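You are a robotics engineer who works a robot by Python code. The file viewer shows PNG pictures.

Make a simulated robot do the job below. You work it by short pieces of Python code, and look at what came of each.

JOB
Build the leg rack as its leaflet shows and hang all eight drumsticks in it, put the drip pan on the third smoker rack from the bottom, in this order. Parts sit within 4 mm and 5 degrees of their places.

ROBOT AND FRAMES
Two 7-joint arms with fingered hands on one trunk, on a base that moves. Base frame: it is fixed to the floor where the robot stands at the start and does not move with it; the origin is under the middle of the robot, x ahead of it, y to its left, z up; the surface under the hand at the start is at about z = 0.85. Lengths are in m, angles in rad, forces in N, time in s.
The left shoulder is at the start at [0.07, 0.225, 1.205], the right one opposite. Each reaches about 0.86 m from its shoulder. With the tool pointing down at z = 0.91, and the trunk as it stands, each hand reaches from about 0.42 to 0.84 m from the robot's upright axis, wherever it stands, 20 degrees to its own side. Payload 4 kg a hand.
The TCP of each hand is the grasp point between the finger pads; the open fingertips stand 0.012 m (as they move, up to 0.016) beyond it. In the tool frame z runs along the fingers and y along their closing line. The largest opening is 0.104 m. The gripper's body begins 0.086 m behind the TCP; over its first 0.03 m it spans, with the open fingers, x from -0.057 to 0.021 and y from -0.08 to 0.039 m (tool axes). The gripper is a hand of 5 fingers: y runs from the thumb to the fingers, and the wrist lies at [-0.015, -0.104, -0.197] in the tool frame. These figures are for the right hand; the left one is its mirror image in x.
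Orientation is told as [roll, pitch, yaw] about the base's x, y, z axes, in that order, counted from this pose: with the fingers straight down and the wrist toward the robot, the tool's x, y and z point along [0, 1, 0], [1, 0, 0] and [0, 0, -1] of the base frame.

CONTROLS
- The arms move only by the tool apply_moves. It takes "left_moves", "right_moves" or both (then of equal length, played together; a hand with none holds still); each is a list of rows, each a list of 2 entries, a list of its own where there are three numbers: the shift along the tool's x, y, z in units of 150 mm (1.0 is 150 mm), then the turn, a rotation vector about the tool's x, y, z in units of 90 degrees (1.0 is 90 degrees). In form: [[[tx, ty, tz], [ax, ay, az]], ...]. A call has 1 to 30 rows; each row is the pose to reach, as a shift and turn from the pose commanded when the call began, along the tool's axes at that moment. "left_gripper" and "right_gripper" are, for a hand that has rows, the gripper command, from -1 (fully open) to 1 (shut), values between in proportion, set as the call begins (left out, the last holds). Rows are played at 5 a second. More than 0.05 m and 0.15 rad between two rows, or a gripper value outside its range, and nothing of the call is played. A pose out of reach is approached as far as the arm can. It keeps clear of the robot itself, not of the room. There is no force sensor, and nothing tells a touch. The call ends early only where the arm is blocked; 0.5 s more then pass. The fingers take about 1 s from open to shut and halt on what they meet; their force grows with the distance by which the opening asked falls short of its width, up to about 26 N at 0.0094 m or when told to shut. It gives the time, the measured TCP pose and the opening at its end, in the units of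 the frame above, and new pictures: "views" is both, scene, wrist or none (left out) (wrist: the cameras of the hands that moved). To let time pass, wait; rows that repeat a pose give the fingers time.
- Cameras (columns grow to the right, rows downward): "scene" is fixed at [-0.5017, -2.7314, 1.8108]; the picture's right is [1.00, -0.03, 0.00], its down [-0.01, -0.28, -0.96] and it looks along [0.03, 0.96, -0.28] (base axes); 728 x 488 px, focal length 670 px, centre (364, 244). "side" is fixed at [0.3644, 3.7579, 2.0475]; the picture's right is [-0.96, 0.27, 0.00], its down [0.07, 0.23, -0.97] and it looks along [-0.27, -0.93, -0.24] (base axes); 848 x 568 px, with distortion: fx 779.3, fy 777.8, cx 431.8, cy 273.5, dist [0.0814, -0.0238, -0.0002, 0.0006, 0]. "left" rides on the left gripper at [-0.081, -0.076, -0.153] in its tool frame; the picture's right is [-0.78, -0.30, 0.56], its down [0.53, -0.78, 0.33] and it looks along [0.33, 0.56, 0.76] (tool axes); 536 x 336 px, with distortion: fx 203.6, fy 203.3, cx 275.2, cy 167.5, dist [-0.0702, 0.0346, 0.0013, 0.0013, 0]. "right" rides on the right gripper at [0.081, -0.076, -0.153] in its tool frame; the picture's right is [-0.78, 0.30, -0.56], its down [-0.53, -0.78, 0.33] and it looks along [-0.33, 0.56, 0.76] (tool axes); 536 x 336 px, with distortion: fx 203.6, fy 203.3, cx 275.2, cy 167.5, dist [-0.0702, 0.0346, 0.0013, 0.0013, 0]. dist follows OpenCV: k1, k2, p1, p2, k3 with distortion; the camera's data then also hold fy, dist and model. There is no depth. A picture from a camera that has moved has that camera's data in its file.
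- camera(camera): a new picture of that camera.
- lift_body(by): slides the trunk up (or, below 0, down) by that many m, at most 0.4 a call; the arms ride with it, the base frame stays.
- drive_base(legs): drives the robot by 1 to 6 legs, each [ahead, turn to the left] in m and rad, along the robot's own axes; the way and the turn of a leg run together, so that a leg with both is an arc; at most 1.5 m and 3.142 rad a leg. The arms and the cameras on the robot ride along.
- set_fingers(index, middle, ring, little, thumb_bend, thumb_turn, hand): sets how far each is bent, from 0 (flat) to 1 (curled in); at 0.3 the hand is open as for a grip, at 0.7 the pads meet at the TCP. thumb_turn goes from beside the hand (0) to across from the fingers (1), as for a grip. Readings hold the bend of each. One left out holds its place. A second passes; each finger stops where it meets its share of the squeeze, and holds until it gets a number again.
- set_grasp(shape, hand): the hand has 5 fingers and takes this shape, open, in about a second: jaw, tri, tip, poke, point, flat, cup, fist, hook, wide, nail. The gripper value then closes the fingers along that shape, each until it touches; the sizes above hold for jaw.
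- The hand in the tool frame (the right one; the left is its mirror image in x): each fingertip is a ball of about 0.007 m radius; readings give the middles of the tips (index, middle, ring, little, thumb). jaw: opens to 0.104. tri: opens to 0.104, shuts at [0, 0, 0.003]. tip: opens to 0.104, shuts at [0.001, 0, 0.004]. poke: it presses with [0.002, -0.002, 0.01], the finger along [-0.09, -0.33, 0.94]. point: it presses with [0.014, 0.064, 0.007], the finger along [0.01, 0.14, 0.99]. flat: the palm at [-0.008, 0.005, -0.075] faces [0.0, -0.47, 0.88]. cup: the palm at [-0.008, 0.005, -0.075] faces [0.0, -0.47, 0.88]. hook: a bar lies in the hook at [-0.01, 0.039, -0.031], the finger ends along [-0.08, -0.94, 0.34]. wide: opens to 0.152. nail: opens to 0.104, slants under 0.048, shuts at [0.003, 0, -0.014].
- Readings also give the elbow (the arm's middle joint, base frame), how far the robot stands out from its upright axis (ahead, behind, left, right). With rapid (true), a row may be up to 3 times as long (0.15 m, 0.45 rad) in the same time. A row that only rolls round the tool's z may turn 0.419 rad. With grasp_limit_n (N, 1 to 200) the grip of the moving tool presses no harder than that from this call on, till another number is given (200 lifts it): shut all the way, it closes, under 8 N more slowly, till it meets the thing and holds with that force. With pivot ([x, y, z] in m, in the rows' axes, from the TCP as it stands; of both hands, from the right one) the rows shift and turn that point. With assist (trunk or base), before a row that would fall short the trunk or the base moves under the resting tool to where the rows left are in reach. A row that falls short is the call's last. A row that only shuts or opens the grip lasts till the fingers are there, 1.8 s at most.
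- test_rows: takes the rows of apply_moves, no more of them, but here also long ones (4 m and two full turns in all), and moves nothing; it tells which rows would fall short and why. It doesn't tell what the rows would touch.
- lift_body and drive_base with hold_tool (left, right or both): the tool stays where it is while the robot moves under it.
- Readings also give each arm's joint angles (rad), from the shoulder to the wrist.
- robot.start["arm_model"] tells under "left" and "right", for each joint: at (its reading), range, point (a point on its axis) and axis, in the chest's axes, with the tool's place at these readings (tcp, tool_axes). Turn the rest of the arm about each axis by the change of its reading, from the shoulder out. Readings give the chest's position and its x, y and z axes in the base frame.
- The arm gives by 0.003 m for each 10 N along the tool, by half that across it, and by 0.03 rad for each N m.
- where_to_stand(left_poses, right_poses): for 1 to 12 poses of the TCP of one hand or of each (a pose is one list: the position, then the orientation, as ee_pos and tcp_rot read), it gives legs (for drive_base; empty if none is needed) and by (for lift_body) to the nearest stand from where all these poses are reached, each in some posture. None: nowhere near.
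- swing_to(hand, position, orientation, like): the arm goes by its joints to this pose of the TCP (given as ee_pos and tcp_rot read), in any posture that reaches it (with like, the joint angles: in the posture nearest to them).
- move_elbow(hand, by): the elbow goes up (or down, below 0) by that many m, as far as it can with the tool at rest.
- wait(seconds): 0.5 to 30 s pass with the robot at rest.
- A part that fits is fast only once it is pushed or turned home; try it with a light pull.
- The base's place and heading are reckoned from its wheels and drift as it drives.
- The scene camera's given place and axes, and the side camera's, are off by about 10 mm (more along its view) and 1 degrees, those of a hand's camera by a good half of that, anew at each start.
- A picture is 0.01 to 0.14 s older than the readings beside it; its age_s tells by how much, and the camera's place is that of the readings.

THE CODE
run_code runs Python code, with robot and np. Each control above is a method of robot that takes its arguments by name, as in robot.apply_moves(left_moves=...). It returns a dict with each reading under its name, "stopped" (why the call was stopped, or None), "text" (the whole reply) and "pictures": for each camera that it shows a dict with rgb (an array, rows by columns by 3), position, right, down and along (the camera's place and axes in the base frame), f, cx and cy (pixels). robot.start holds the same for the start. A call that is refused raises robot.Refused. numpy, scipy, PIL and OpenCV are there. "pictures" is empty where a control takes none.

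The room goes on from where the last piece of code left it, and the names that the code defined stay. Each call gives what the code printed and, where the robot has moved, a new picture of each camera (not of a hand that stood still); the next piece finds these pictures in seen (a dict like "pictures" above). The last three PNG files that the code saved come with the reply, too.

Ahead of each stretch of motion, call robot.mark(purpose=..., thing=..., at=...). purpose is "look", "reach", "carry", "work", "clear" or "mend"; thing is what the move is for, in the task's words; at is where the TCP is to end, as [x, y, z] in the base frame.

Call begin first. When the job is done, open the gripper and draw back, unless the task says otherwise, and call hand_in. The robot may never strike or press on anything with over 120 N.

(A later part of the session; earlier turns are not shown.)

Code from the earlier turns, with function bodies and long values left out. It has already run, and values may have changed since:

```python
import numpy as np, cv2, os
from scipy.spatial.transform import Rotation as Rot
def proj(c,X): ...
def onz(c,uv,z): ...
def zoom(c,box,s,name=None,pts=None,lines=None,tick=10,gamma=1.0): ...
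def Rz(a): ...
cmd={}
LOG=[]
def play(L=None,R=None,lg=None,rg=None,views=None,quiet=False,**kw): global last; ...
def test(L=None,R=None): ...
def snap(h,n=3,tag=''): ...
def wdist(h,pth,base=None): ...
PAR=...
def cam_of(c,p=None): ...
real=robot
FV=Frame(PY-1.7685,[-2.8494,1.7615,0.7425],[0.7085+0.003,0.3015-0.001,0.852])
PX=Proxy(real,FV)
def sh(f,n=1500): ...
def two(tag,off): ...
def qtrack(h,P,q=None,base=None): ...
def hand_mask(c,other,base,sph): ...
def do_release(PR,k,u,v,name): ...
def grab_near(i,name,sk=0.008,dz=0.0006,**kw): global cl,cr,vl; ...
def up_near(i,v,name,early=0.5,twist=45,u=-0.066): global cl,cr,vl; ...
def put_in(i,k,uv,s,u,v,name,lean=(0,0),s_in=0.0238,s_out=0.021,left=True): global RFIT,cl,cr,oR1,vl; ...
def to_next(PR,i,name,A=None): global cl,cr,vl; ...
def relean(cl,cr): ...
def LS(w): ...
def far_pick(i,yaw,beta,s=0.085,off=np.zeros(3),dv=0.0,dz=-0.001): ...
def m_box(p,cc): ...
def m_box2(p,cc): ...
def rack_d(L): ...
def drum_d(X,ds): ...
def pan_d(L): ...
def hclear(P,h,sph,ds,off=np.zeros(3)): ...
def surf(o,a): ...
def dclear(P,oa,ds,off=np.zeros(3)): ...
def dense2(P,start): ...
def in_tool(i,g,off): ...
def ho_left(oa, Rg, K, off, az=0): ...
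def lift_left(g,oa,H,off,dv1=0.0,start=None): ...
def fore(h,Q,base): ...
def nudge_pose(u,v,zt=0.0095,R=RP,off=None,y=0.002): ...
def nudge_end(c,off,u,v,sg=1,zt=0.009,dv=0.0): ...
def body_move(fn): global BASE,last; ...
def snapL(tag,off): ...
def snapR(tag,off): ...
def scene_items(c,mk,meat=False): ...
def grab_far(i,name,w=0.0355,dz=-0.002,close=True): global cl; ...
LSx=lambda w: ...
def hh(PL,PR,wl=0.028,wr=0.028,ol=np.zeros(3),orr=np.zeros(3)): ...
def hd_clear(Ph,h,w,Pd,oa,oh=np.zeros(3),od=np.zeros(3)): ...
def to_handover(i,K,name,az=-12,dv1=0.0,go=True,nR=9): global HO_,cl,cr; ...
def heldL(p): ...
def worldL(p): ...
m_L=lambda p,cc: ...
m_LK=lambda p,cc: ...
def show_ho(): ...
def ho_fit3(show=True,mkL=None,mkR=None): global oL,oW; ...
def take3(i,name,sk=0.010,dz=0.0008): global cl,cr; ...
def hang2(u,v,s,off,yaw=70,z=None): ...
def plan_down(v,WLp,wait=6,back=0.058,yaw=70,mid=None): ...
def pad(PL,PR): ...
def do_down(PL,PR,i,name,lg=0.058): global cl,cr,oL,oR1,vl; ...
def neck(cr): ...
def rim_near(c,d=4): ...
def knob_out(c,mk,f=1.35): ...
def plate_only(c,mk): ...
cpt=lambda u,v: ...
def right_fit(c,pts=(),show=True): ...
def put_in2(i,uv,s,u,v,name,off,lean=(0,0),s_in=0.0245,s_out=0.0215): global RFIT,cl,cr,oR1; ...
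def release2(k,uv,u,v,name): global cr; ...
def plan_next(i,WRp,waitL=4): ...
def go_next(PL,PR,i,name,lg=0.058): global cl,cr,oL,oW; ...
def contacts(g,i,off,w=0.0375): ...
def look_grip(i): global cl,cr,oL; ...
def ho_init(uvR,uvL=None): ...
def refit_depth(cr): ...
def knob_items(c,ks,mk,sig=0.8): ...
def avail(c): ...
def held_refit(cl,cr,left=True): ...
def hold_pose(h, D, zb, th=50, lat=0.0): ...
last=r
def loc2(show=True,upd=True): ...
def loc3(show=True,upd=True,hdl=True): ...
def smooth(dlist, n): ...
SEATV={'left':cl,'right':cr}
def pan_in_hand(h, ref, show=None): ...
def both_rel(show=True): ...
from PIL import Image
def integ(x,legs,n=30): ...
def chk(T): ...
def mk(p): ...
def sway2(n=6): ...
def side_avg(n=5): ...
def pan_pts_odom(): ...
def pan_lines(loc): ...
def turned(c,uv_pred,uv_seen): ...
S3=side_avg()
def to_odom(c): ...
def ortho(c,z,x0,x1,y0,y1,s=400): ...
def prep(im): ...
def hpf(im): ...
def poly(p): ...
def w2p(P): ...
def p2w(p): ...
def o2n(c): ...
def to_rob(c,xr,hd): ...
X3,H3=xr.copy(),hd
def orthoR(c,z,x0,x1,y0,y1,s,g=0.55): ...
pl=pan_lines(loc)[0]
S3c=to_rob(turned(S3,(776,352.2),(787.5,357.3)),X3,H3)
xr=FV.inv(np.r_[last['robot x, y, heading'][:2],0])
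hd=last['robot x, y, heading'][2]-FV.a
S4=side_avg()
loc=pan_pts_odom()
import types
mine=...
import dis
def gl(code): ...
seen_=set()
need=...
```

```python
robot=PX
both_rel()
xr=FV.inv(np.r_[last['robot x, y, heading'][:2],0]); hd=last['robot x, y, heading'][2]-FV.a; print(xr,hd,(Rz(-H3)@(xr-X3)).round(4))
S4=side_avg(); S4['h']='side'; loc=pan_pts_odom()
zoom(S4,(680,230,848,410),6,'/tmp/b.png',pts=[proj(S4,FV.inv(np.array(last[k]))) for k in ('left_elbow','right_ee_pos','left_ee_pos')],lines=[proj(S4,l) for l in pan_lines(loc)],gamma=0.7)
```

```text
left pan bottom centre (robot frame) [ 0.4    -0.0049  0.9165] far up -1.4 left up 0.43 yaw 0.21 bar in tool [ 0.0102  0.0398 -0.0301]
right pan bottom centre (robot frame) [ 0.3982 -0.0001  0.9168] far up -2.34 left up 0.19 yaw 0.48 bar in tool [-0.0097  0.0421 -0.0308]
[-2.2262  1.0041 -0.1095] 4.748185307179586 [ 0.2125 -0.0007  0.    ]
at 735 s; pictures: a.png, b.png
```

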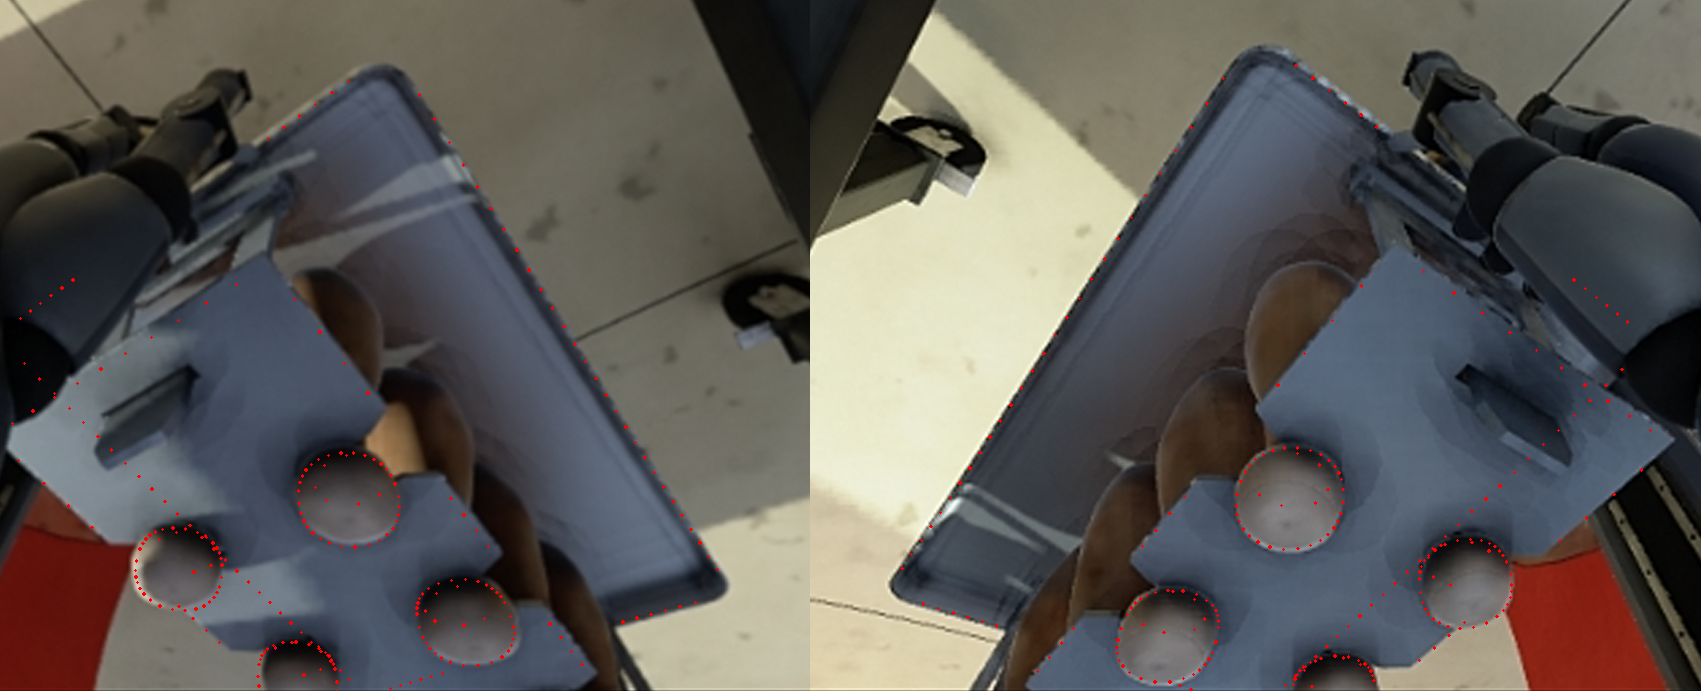

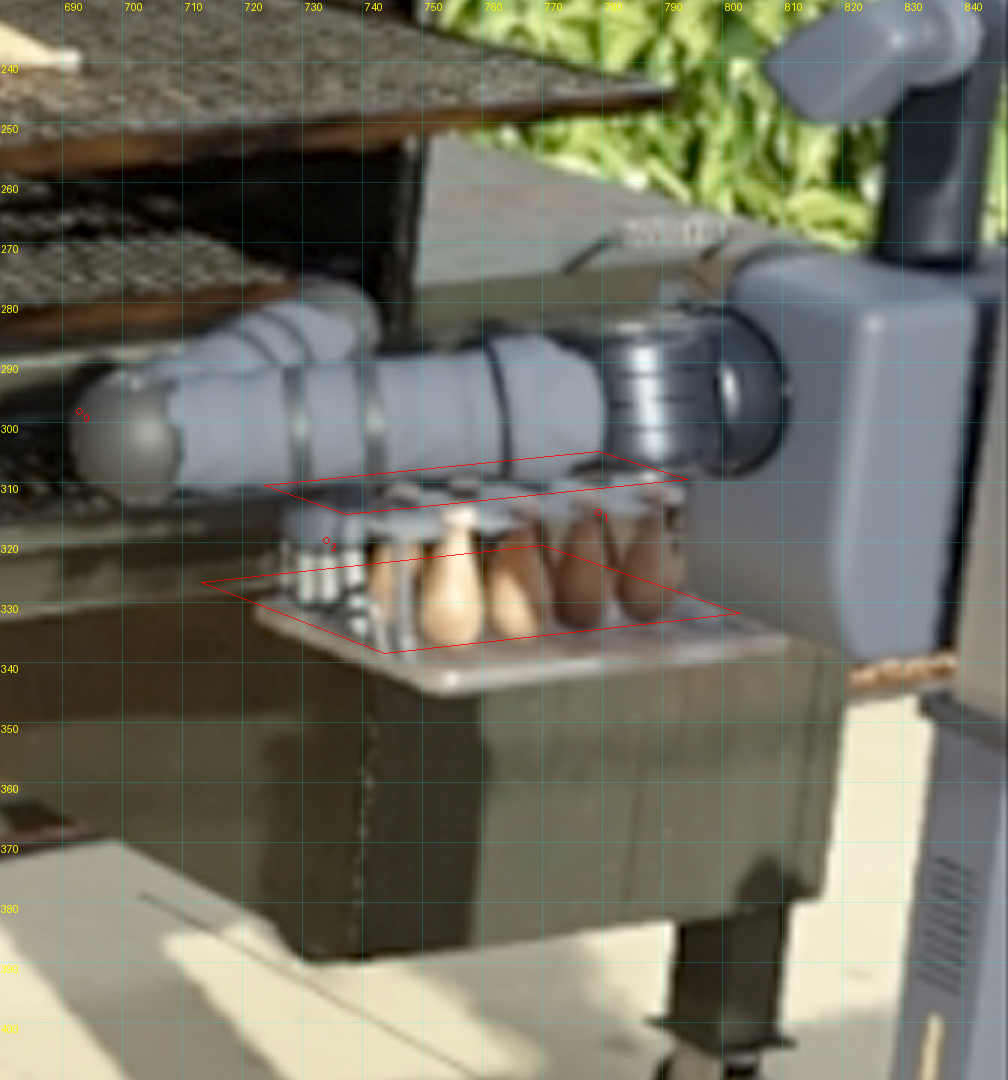

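```python
robot=PX
X4,H4=xr.copy(),hd
OV={i:to_rob(o2n(LOG[i]),X4,H4) for i in range(171,177)}
N4=[to_rob(to_odom(LOG[-2]),X4,H4),to_rob(to_odom(LOG[-1]),X4,H4)]; print([(n_['h'],n_['position'].round(3)) for n_ in N4])
ims=[orthoR(c_,0.877,0.55,0.68,-0.4,0.4,2000,g=0.45) for c_ in (OV[173],OV[175],N4[1],OV[176],N4[0])]
im=Image.new('RGB',(ims[0].width,ims[0].height*len(ims)))
for j,I_ in enumerate(ims): im.paste(I_,(0,j*ims[0].height))
im.save('/tmp/a.png'); print(last['left_fingertips'],last['right_fingertips'],last['left_tcp_rot'],last['right_tcp_rot'])
```

```text
[('left', array([0.492, 0.197, 1.034])), ('right', array([ 0.493, -0.206,  1.033]))]
[[-0.0077, 0.037, -0.0161], [0.0096, 0.0363, -0.0106], [0.027, 0.0344, -0.015], [0.0503, 0.0629, -0.0236], [-0.0486, 0.0491, -0.0412]] [[0.0079, 0.0366, -0.0162], [-0.0104, 0.0369, -0.0109], [-0.0279, 0.0341, -0.0151], [-0.0491, 0.0639, -0.0242], [0.0508, 0.0474, -0.0422]] [0.008999999999999897, 0.8820000000000001, -1.6223458382623832] [-0.01200000000000001, 0.8860000000000001, 1.4958394689172025]
at 735 s; pictures: a.png
```

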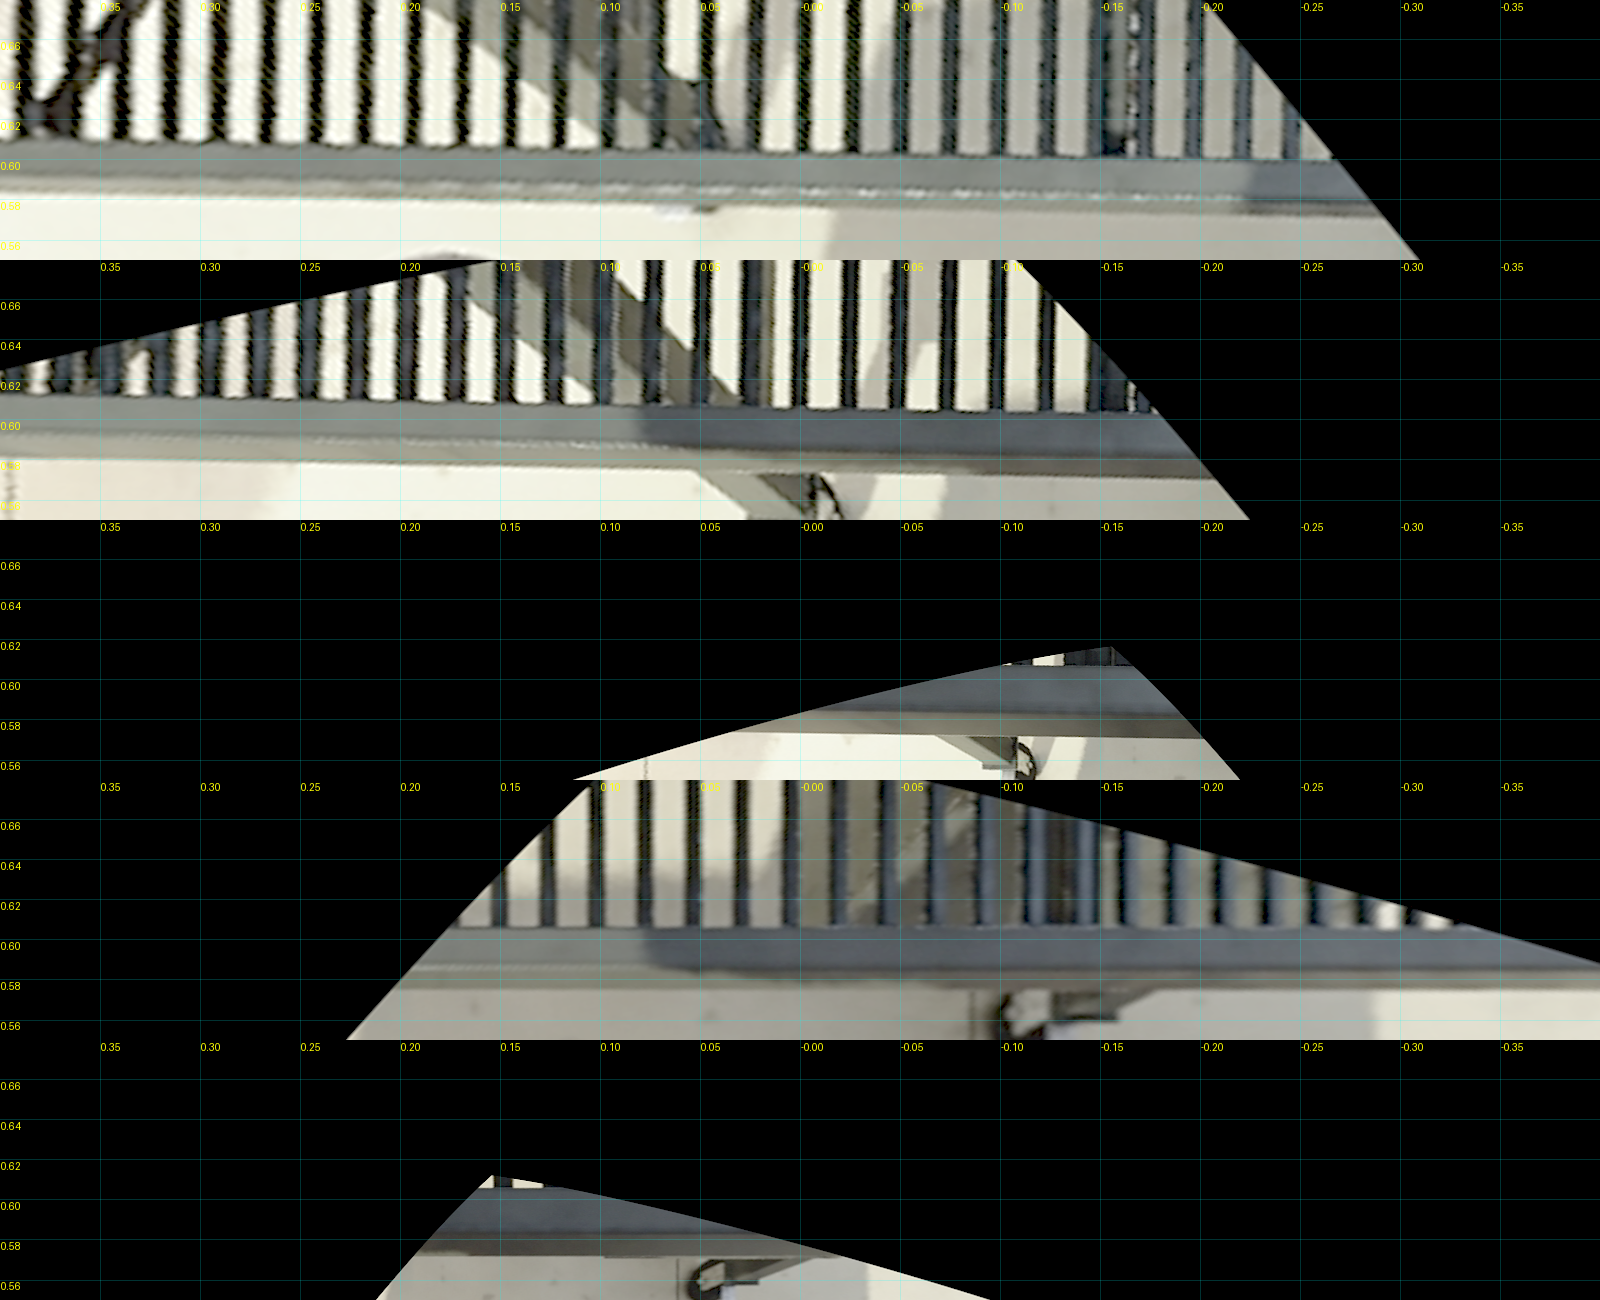

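```python
robot=PX
def pan_now():
    return (SEATV['left']['ctr']+SEATV['right']['ctr'])/2
def pan_move(dlist,n,rv=(0,0,0),piv=None):
    # shifts and a small turn (rotation vector, degrees) in the robot's axes, about the pan's middle
    Qh=Rz(last['robot x, y, heading'][2]); _,_,Y=smooth([Qh@np.array(d_,float) for d_ in dlist],n)
    u=np.arange(1,n+1)/n; u=u-np.sin(2*np.pi*u)/(2*np.pi)*0.85; piv=pan_now()+[0,0,0.058] if piv is None else piv; out={}
    for h_ in ('left','right'):
        p_,R_=cmd[h_]; out[h_]=[]
        for y_,t_ in zip(Y,u):
            G=Rot.from_rotvec(Qh@np.radians(rv)*t_).as_matrix(); out[h_].append((piv+G@(p_-piv)+y_,G@R_))
    return out['left'],out['right']
Lp,Rp=pan_move([(-0.02,0,0.05),(-0.022,0,0.145)],13,rv=(-0.3,-1.8,-0.3))
t_=test(Lp,Rp); print(t_ if isinstance(t_,str) else (t_['text'][:300] if isinstance(t_,dict) else t_))
```

```text
every row is in reach
left fingertips at the last pose, as now bent (base frame): [[-2.043, 0.613, 1.008], [-2.048, 0.631, 1.004], [-2.047, 0.649, 1.009], [-2.022, 0.672, 0.992], [-2.014, 0.574, 1.016]]
right fingertips at the last pose, as now bent (base frame): [[-2.39, 0.6, 1.009], [-2.386, 0.618, 1.005], [-2.388, 0.636, 1.009], [-2.415, 0.657, 0.992], [-2.415, 0.558, 1.018]]
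at 735 s; pictures: scene, side
```

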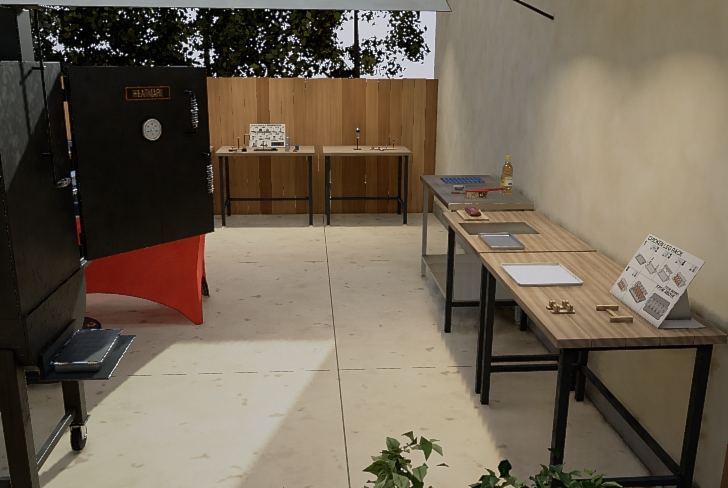

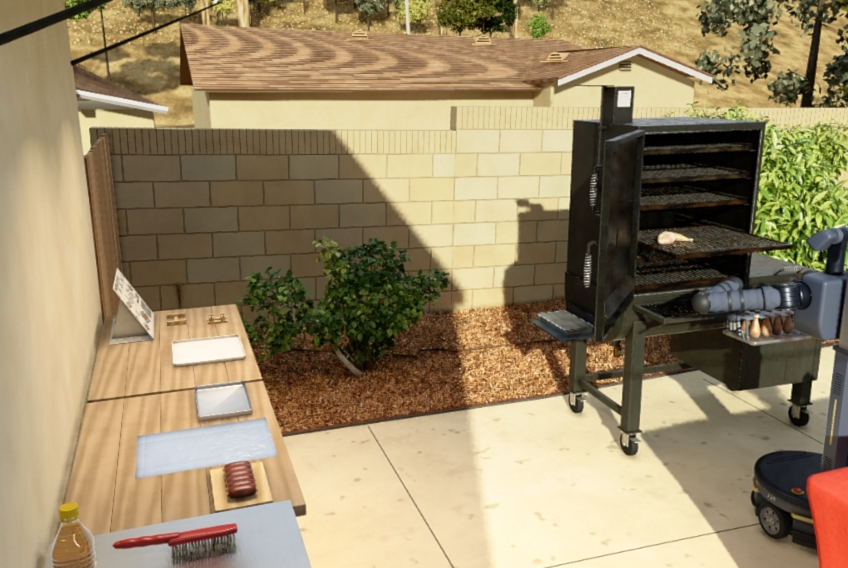

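```python
robot=PX
r=play(Lp,Rp)
print(last['time_s'],last['stopped'],last['chest position'],last['trunk travel left (down, up)'],last['stands out'],last['left_joint angles'],last['right_joint angles'])
both_rel()
N5=[to_rob(to_odom(LOG[-2]),X4,H4),to_rob(to_odom(LOG[-1]),X4,H4)]; print([(n_['h'],n_['position'].round(3)) for n_ in N5])
```

```text
t 737.4 stopped None chest [-0.111, -0.2376, 1.2243] base [np.float64(-0.1084), np.float64(-0.2378), np.float64(3.069839468917202)]
  left pos [-0.5084, -0.3419, 1.1339] err mm [ 1.5 -2.2 -9.2] deg [ 2.5 -0.6 -0.3] w 0.0352 q [1.543, 0.991, -1.112, 2.224, 1.878, -1.681, 2.861] elb [-0.409, -0.7074, 1.2262]
  right pos [-0.4889, -0.0704, 1.1341] err mm [ 1.2  1.  -9. ] deg [-3.  -0.1 -0.2] w 0.036 q [1.548, 1.009, -1.115, 2.22, 1.885, -1.686, 2.829] elb [-0.3341, 0.2768, 1.2273]
737.4 None [-0.111, -0.2376, 1.2243] [-0.609, 0.331] [0.454, 0.27, 0.563, 0.567] [1.543, 0.991, -1.112, 2.224, 1.878, -1.681, 2.861] [1.548, 1.009, -1.115, 2.22, 1.885, -1.686, 2.829]
left pan bottom centre (robot frame) [ 0.3815 -0.004   1.0625] far up 1.37 left up 0.42 yaw -0.36 bar in tool [ 0.0105  0.0385 -0.0286]
right pan bottom centre (robot frame) [ 0.382  -0.0008  1.0622] far up 0.58 left up -0.11 yaw 0.13 bar in tool [-0.0101  0.0401 -0.028 ]
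[('left', array([0.469, 0.202, 1.181])), ('right', array([ 0.467, -0.21 ,  1.183]))]
at 737 s; pictures: scene, right, left, side, a.png
```

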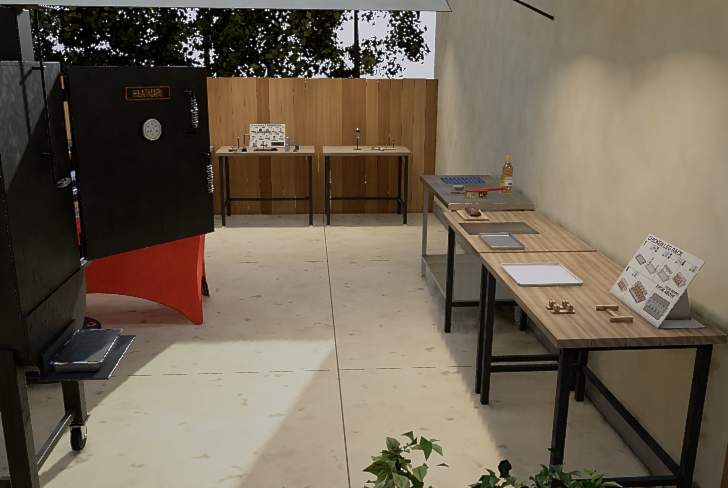

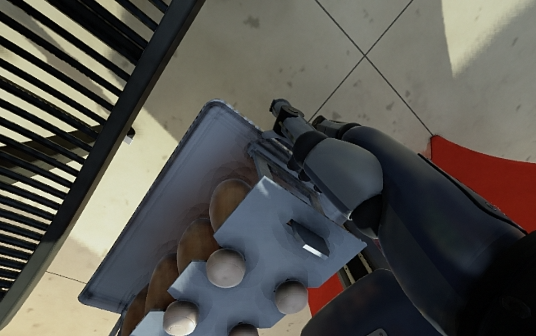

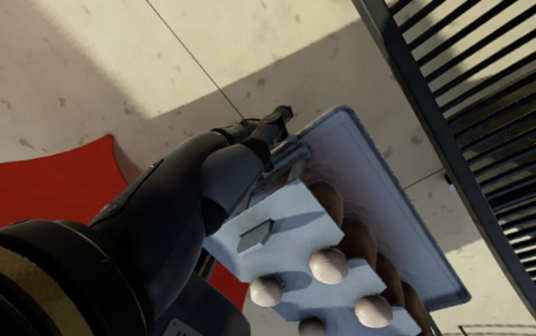

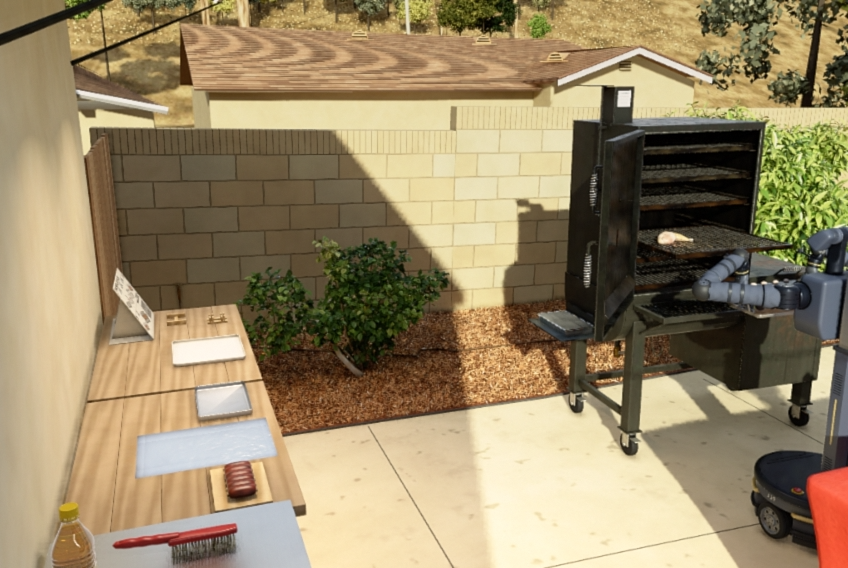

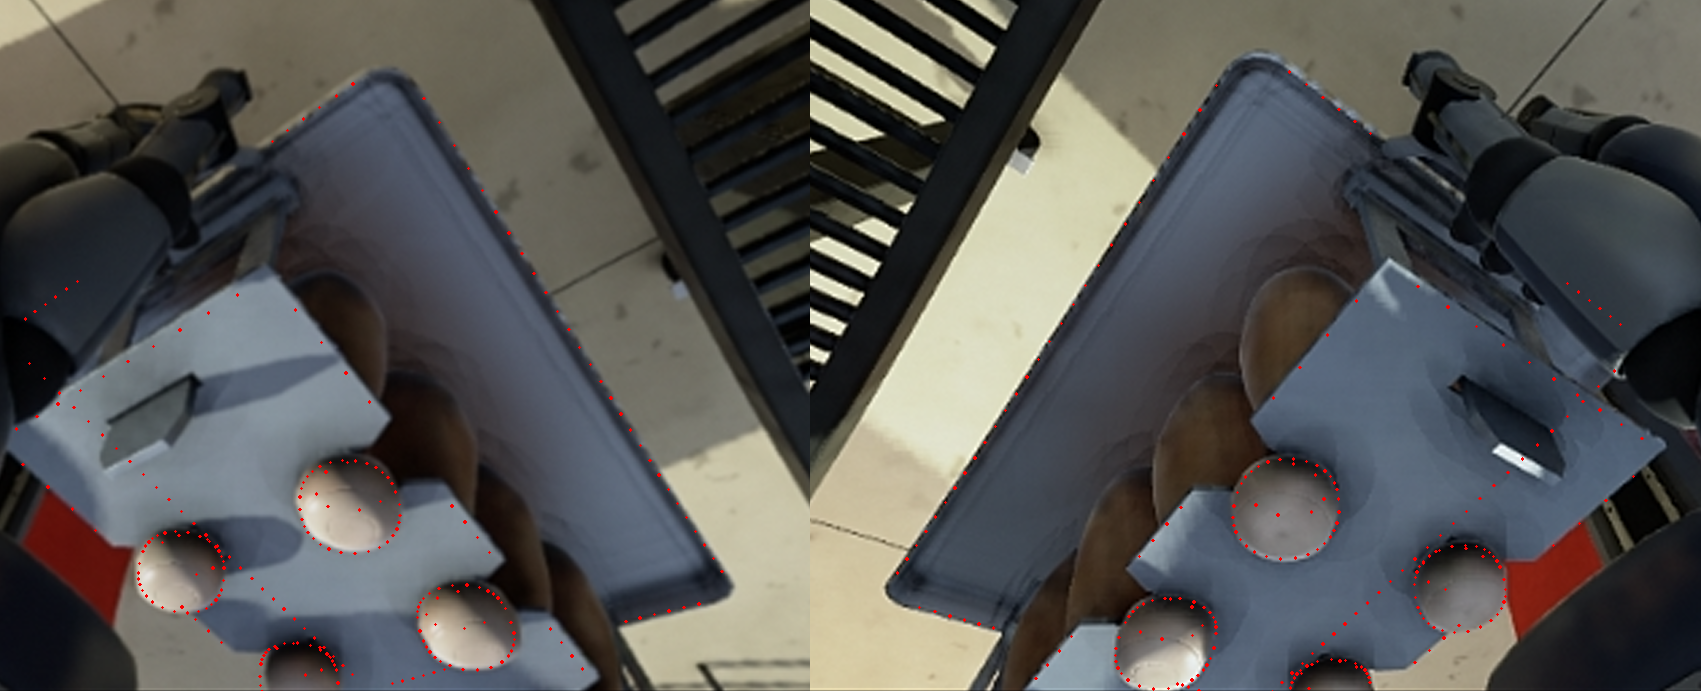

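```python
robot=PX
r=body_move(lambda: robot.lift_body(by=0.325))
print(sway2(6).T)
print(last['chest position'],last['chest axes'],last['trunk travel left (down, up)'])
both_rel()
N6=[to_rob(to_odom(LOG[-2]),X4,H4),to_rob(to_odom(LOG[-1]),X4,H4)]; print([(n_['h'],n_['position'].round(3)) for n_ in N6])
S6=side_avg(); S6['h']='side'; loc=pan_pts_odom()
zoom(S6,(640,150,848,300),7,'/tmp/b.png',lines=[proj(S6,l) for l in pan_lines(loc)],gamma=0.7)
```

```text
left read-cmd [ 0.1 -2.1 -9.3] before [ 1.5 -2.2 -9.2]
right read-cmd [-0.4  1.9 -9. ] before [ 1.2  1.  -9. ]
742.0 None [-0.1084 -0.2378  3.0698] (-0.1124, -0.2371, np.float64(3.069839468917202), 1.5477)
[[ 469.  469.  469.  469.  469.  469.]
 [-210. -210. -210. -210. -210. -210.]
 [1506. 1506. 1506. 1506. 1506. 1506.]]
[-0.1124, -0.2371, 1.5477] [[-0.997243025944898, 0.07377260470027737, -0.0022], [-0.07377260470027737, -0.997243025944898, 0.0], [-0.0021872886724826554, 0.00023615305043353583, 1.0]] [-0.934, 0.006]
left pan bottom centre (robot frame) [ 0.3838 -0.0042  1.387 ] far up 1.34 left up -0.05 yaw -0.17 bar in tool [ 0.0101  0.039  -0.0286]
right pan bottom centre (robot frame) [ 0.3837 -0.0014  1.3858] far up 0.51 left up -0.05 yaw 0.36 bar in tool [-0.0092  0.04   -0.0279]
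[('left', array([0.47 , 0.201, 1.506])), ('right', array([ 0.469, -0.21 ,  1.506]))]
at 742 s; pictures: scene, right, left, side, a.png, b.png
```

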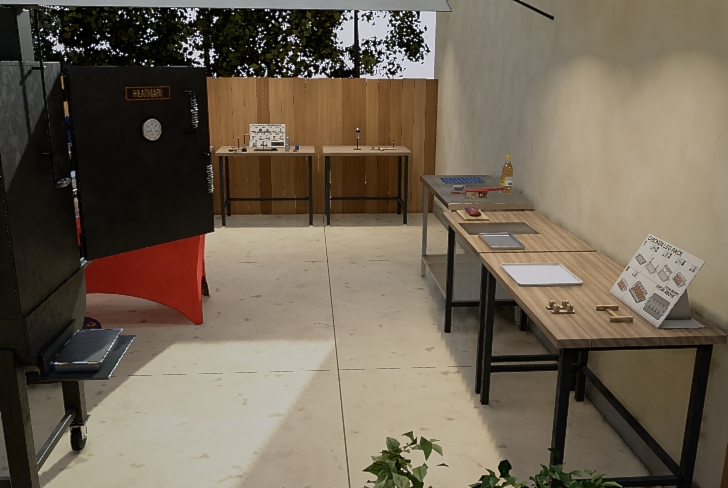

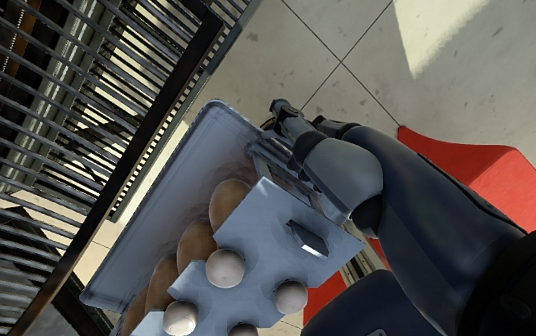

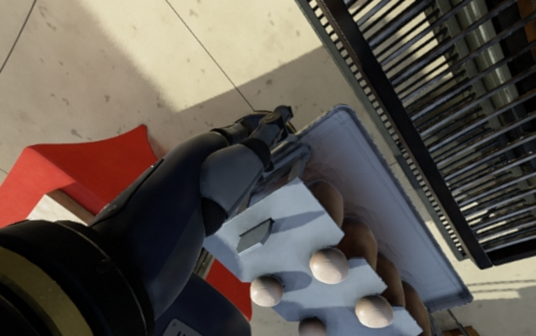

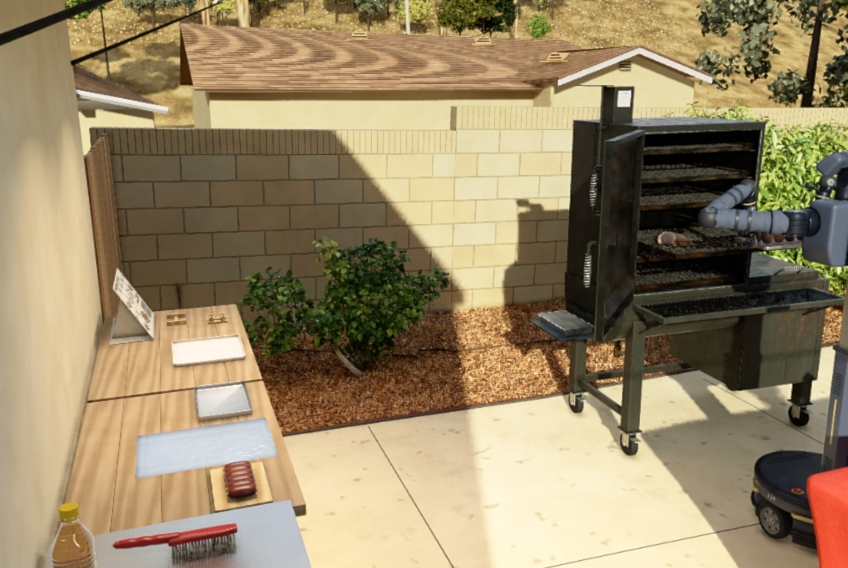

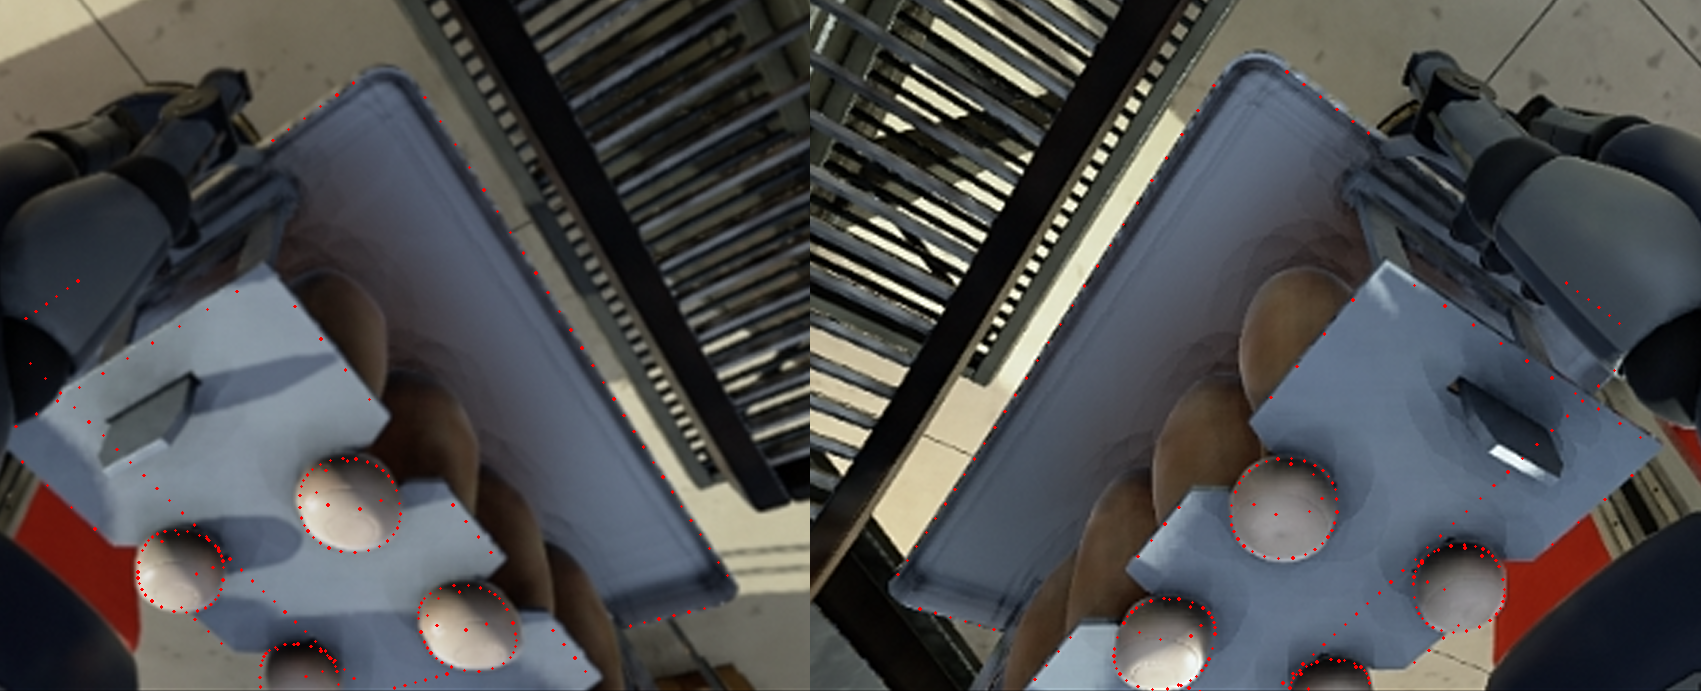

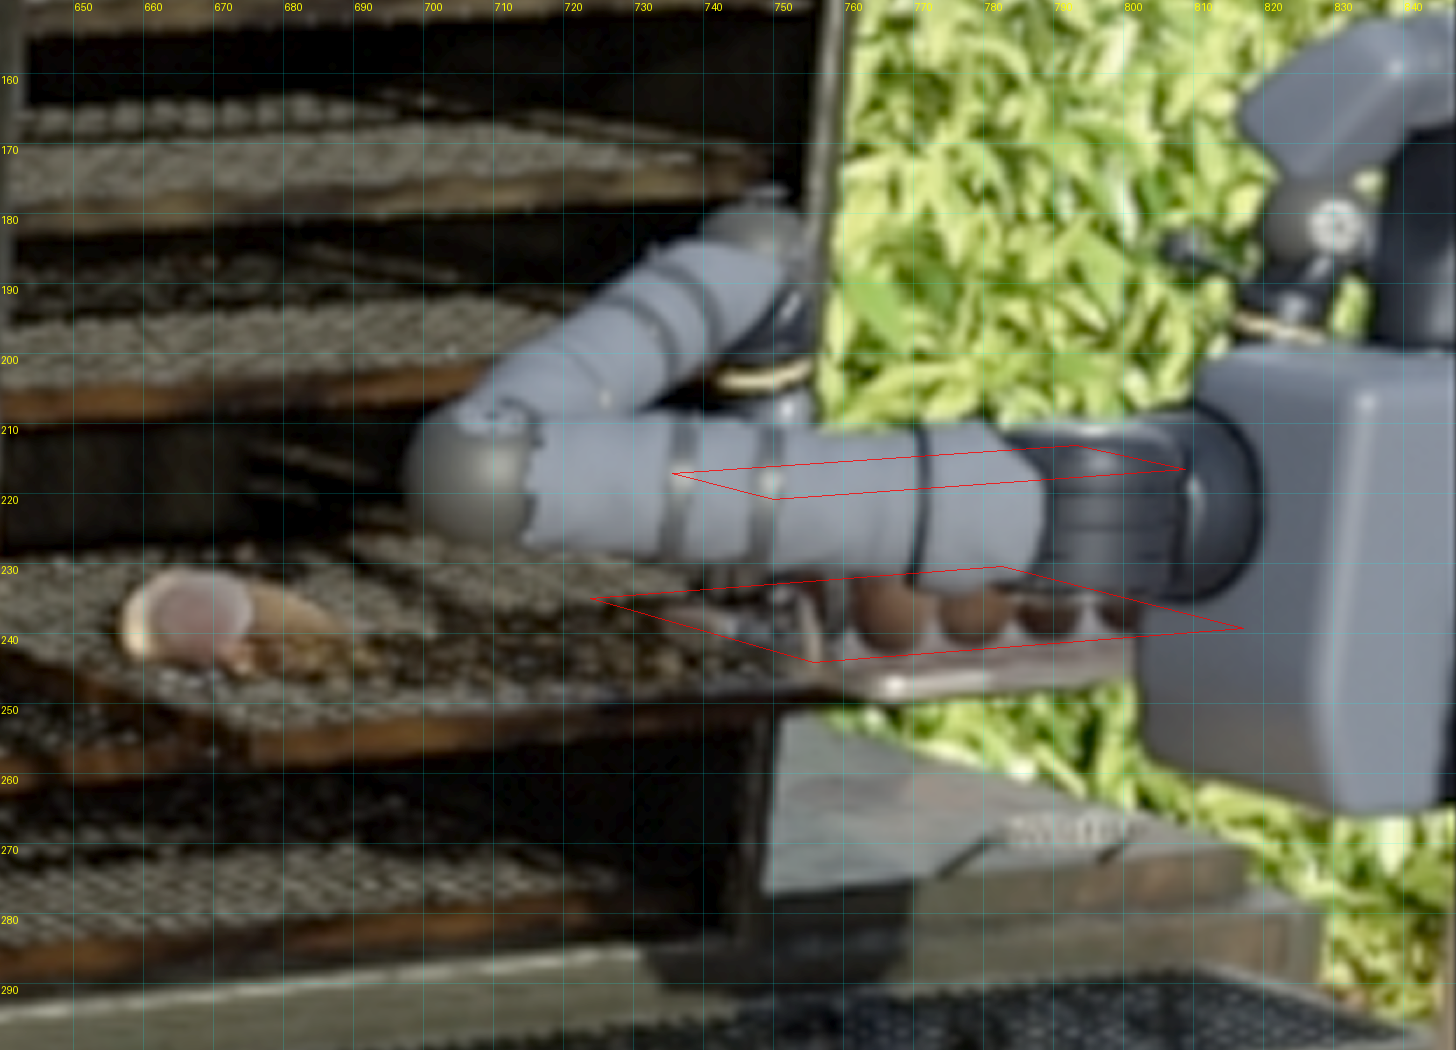

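```python
robot=PX
def rob_view(h_,n=6): return to_rob(to_odom(snap(h_,n,'rack')),X4,H4)
V6=[rob_view('left'),rob_view('right')]
ims=[orthoR(c_,1.225,0.50,0.76,-0.30,0.40,2300,g=0.45) for c_ in V6]
im=Image.new('RGB',(ims[0].width,ims[0].height*len(ims)))
for j,I_ in enumerate(ims): im.paste(I_,(0,j*ims[0].height))
im.save('/tmp/a.png')
```

```text
at 742 s; pictures: a.png
```

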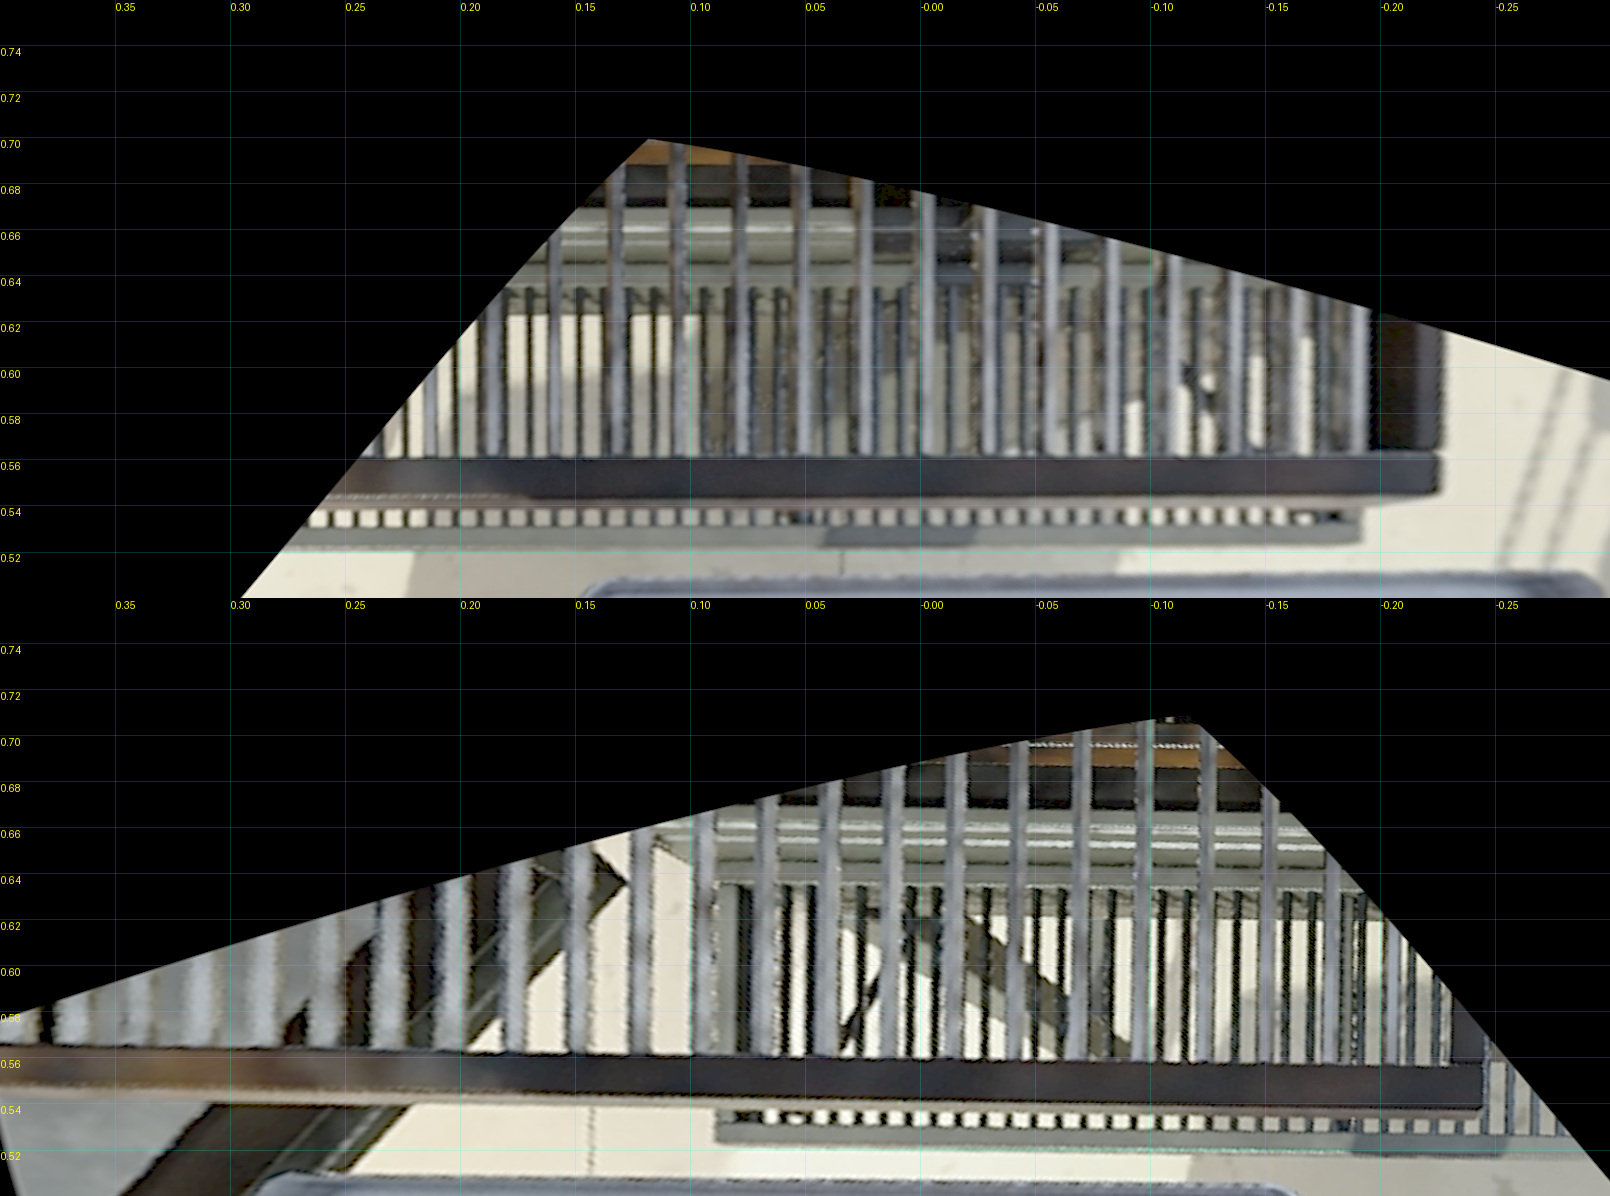

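```python
robot=PX
sh(cam_of)
def cal_view(x_): 
    c_=dict(cam_of(x_)); c_['rgb']=x_['rgb']; return to_rob(to_odom(c_),X4,H4)
V6c=[cal_view(LOG[-2]),cal_view(LOG[-1])]; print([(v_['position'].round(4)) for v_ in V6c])
ims=[orthoR(c_,1.214,0.52,0.66,-0.28,0.12,4000,g=0.45) for c_ in V6c]
im=Image.new('RGB',(ims[0].width,ims[0].height*len(ims)))
for j,I_ in enumerate(ims): im.paste(I_,(0,j*ims[0].height))
im.save('/tmp/a.png')
```

```text
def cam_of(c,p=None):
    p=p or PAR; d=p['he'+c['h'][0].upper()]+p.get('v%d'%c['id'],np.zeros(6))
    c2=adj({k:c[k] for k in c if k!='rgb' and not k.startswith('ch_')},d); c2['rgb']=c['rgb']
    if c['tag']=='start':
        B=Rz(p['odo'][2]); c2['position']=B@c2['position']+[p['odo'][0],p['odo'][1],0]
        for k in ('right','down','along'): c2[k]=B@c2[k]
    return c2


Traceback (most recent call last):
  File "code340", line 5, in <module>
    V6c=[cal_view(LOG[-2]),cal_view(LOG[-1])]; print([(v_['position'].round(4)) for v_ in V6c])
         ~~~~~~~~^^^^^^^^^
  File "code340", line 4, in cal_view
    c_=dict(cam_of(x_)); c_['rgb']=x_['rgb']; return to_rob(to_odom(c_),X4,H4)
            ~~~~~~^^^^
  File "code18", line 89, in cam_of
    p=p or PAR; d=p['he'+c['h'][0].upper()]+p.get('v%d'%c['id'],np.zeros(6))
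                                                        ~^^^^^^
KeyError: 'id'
at 742 s; pictures: none, as the robot has not moved
```

```python
robot=PX
def cal_view(x_): 
    x_.setdefault('id',9999); c_=dict(cam_of(x_)); c_['rgb']=x_['rgb']; return to_rob(to_odom(c_),X4,H4)
V6c=[cal_view(LOG[-2]),cal_view(LOG[-1])]; print([(v_['position'].round(4)) for v_ in V6c],PAR['heL'].round(4),PAR['heR'].round(4))
ims=[orthoR(c_,1.214,0.52,0.66,-0.28,0.12,4000,g=0.45) for c_ in V6c]
im=Image.new('RGB',(ims[0].width,ims[0].height*len(ims)))
for j,I_ in enumerate(ims): im.paste(I_,(0,j*ims[0].height))
im.save('/tmp/a.png')
```

```text
[array([0.4682, 0.2046, 1.507 ]), array([ 0.4686, -0.2048,  1.4993])] [-0.0034 -0.0016 -0.0015  0.0098  0.0061 -0.0036] [-0.004   0.0011  0.0077  0.0025 -0.0021  0.014 ]
at 742 s; pictures: a.png
```

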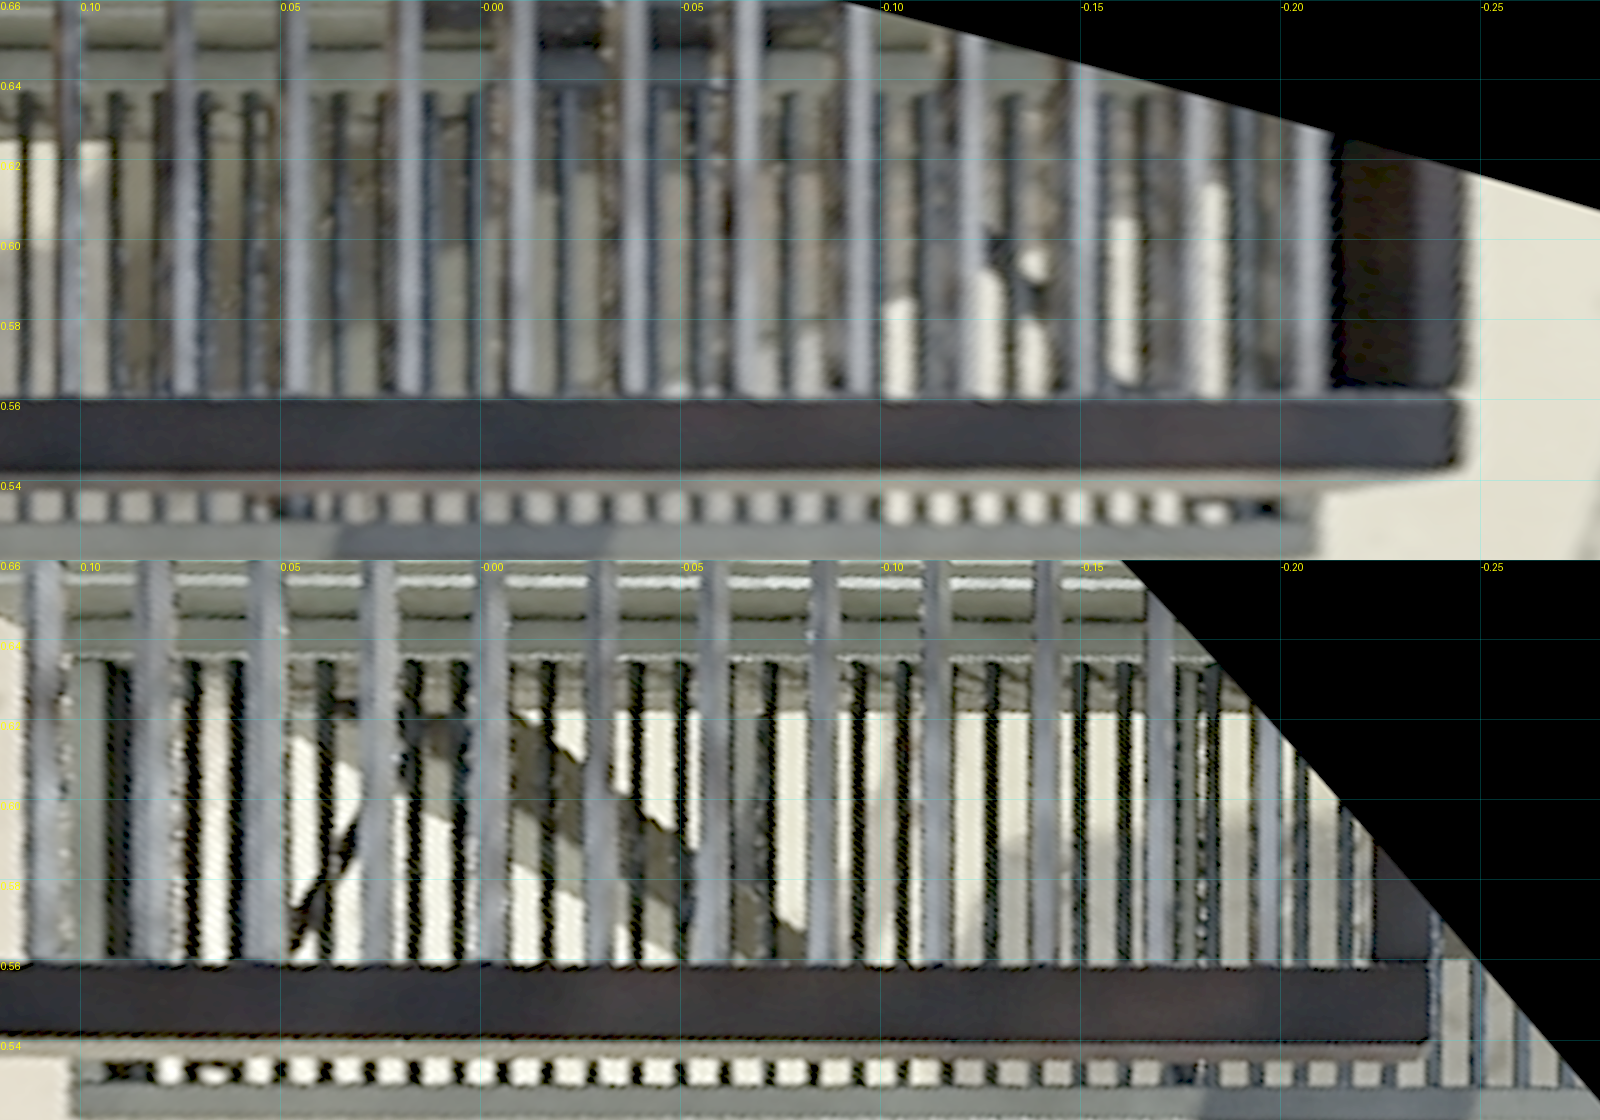

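```python
robot=PX
n_=24
Lp,Rp=pan_move([(0.14,-0.016,0.002),(0.285,-0.032,-0.018)],n_,rv=(0,0,-0.1))
Qh=Rz(last['robot x, y, heading'][2]); uu=np.minimum(1,np.arange(1,n_+1)/12)
Lp=[(p_+Qh@[0,-0.0015*u_,0],R_) for (p_,R_),u_ in zip(Lp,uu)]; Rp=[(p_+Qh@[0,0.0015*u_,0],R_) for (p_,R_),u_ in zip(Rp,uu)]
t_=test(Lp,Rp)
for h_,P_ in (('left',Lp),('right',Rp)):
    Q_,E_,EL_=qtrack(h_,P_); print(h_,Q_[-1].round(2),E_.max().round(4),np.abs(np.diff(Q_,axis=0)).max(0).round(3),wdist(h_,P_)[-1].round(3))
```

```text
left [ 1.64  0.33 -1.3   0.89  1.59 -1.71  2.15] 0.0002 [0.005 0.045 0.012 0.096 0.023 0.006 0.055] 0.595
right [ 1.64  0.46 -1.29  0.91  1.58 -1.74  2.04] 0.0002 [0.005 0.039 0.011 0.095 0.025 0.006 0.06 ] 0.593
at 742 s; pictures: scene, side
```

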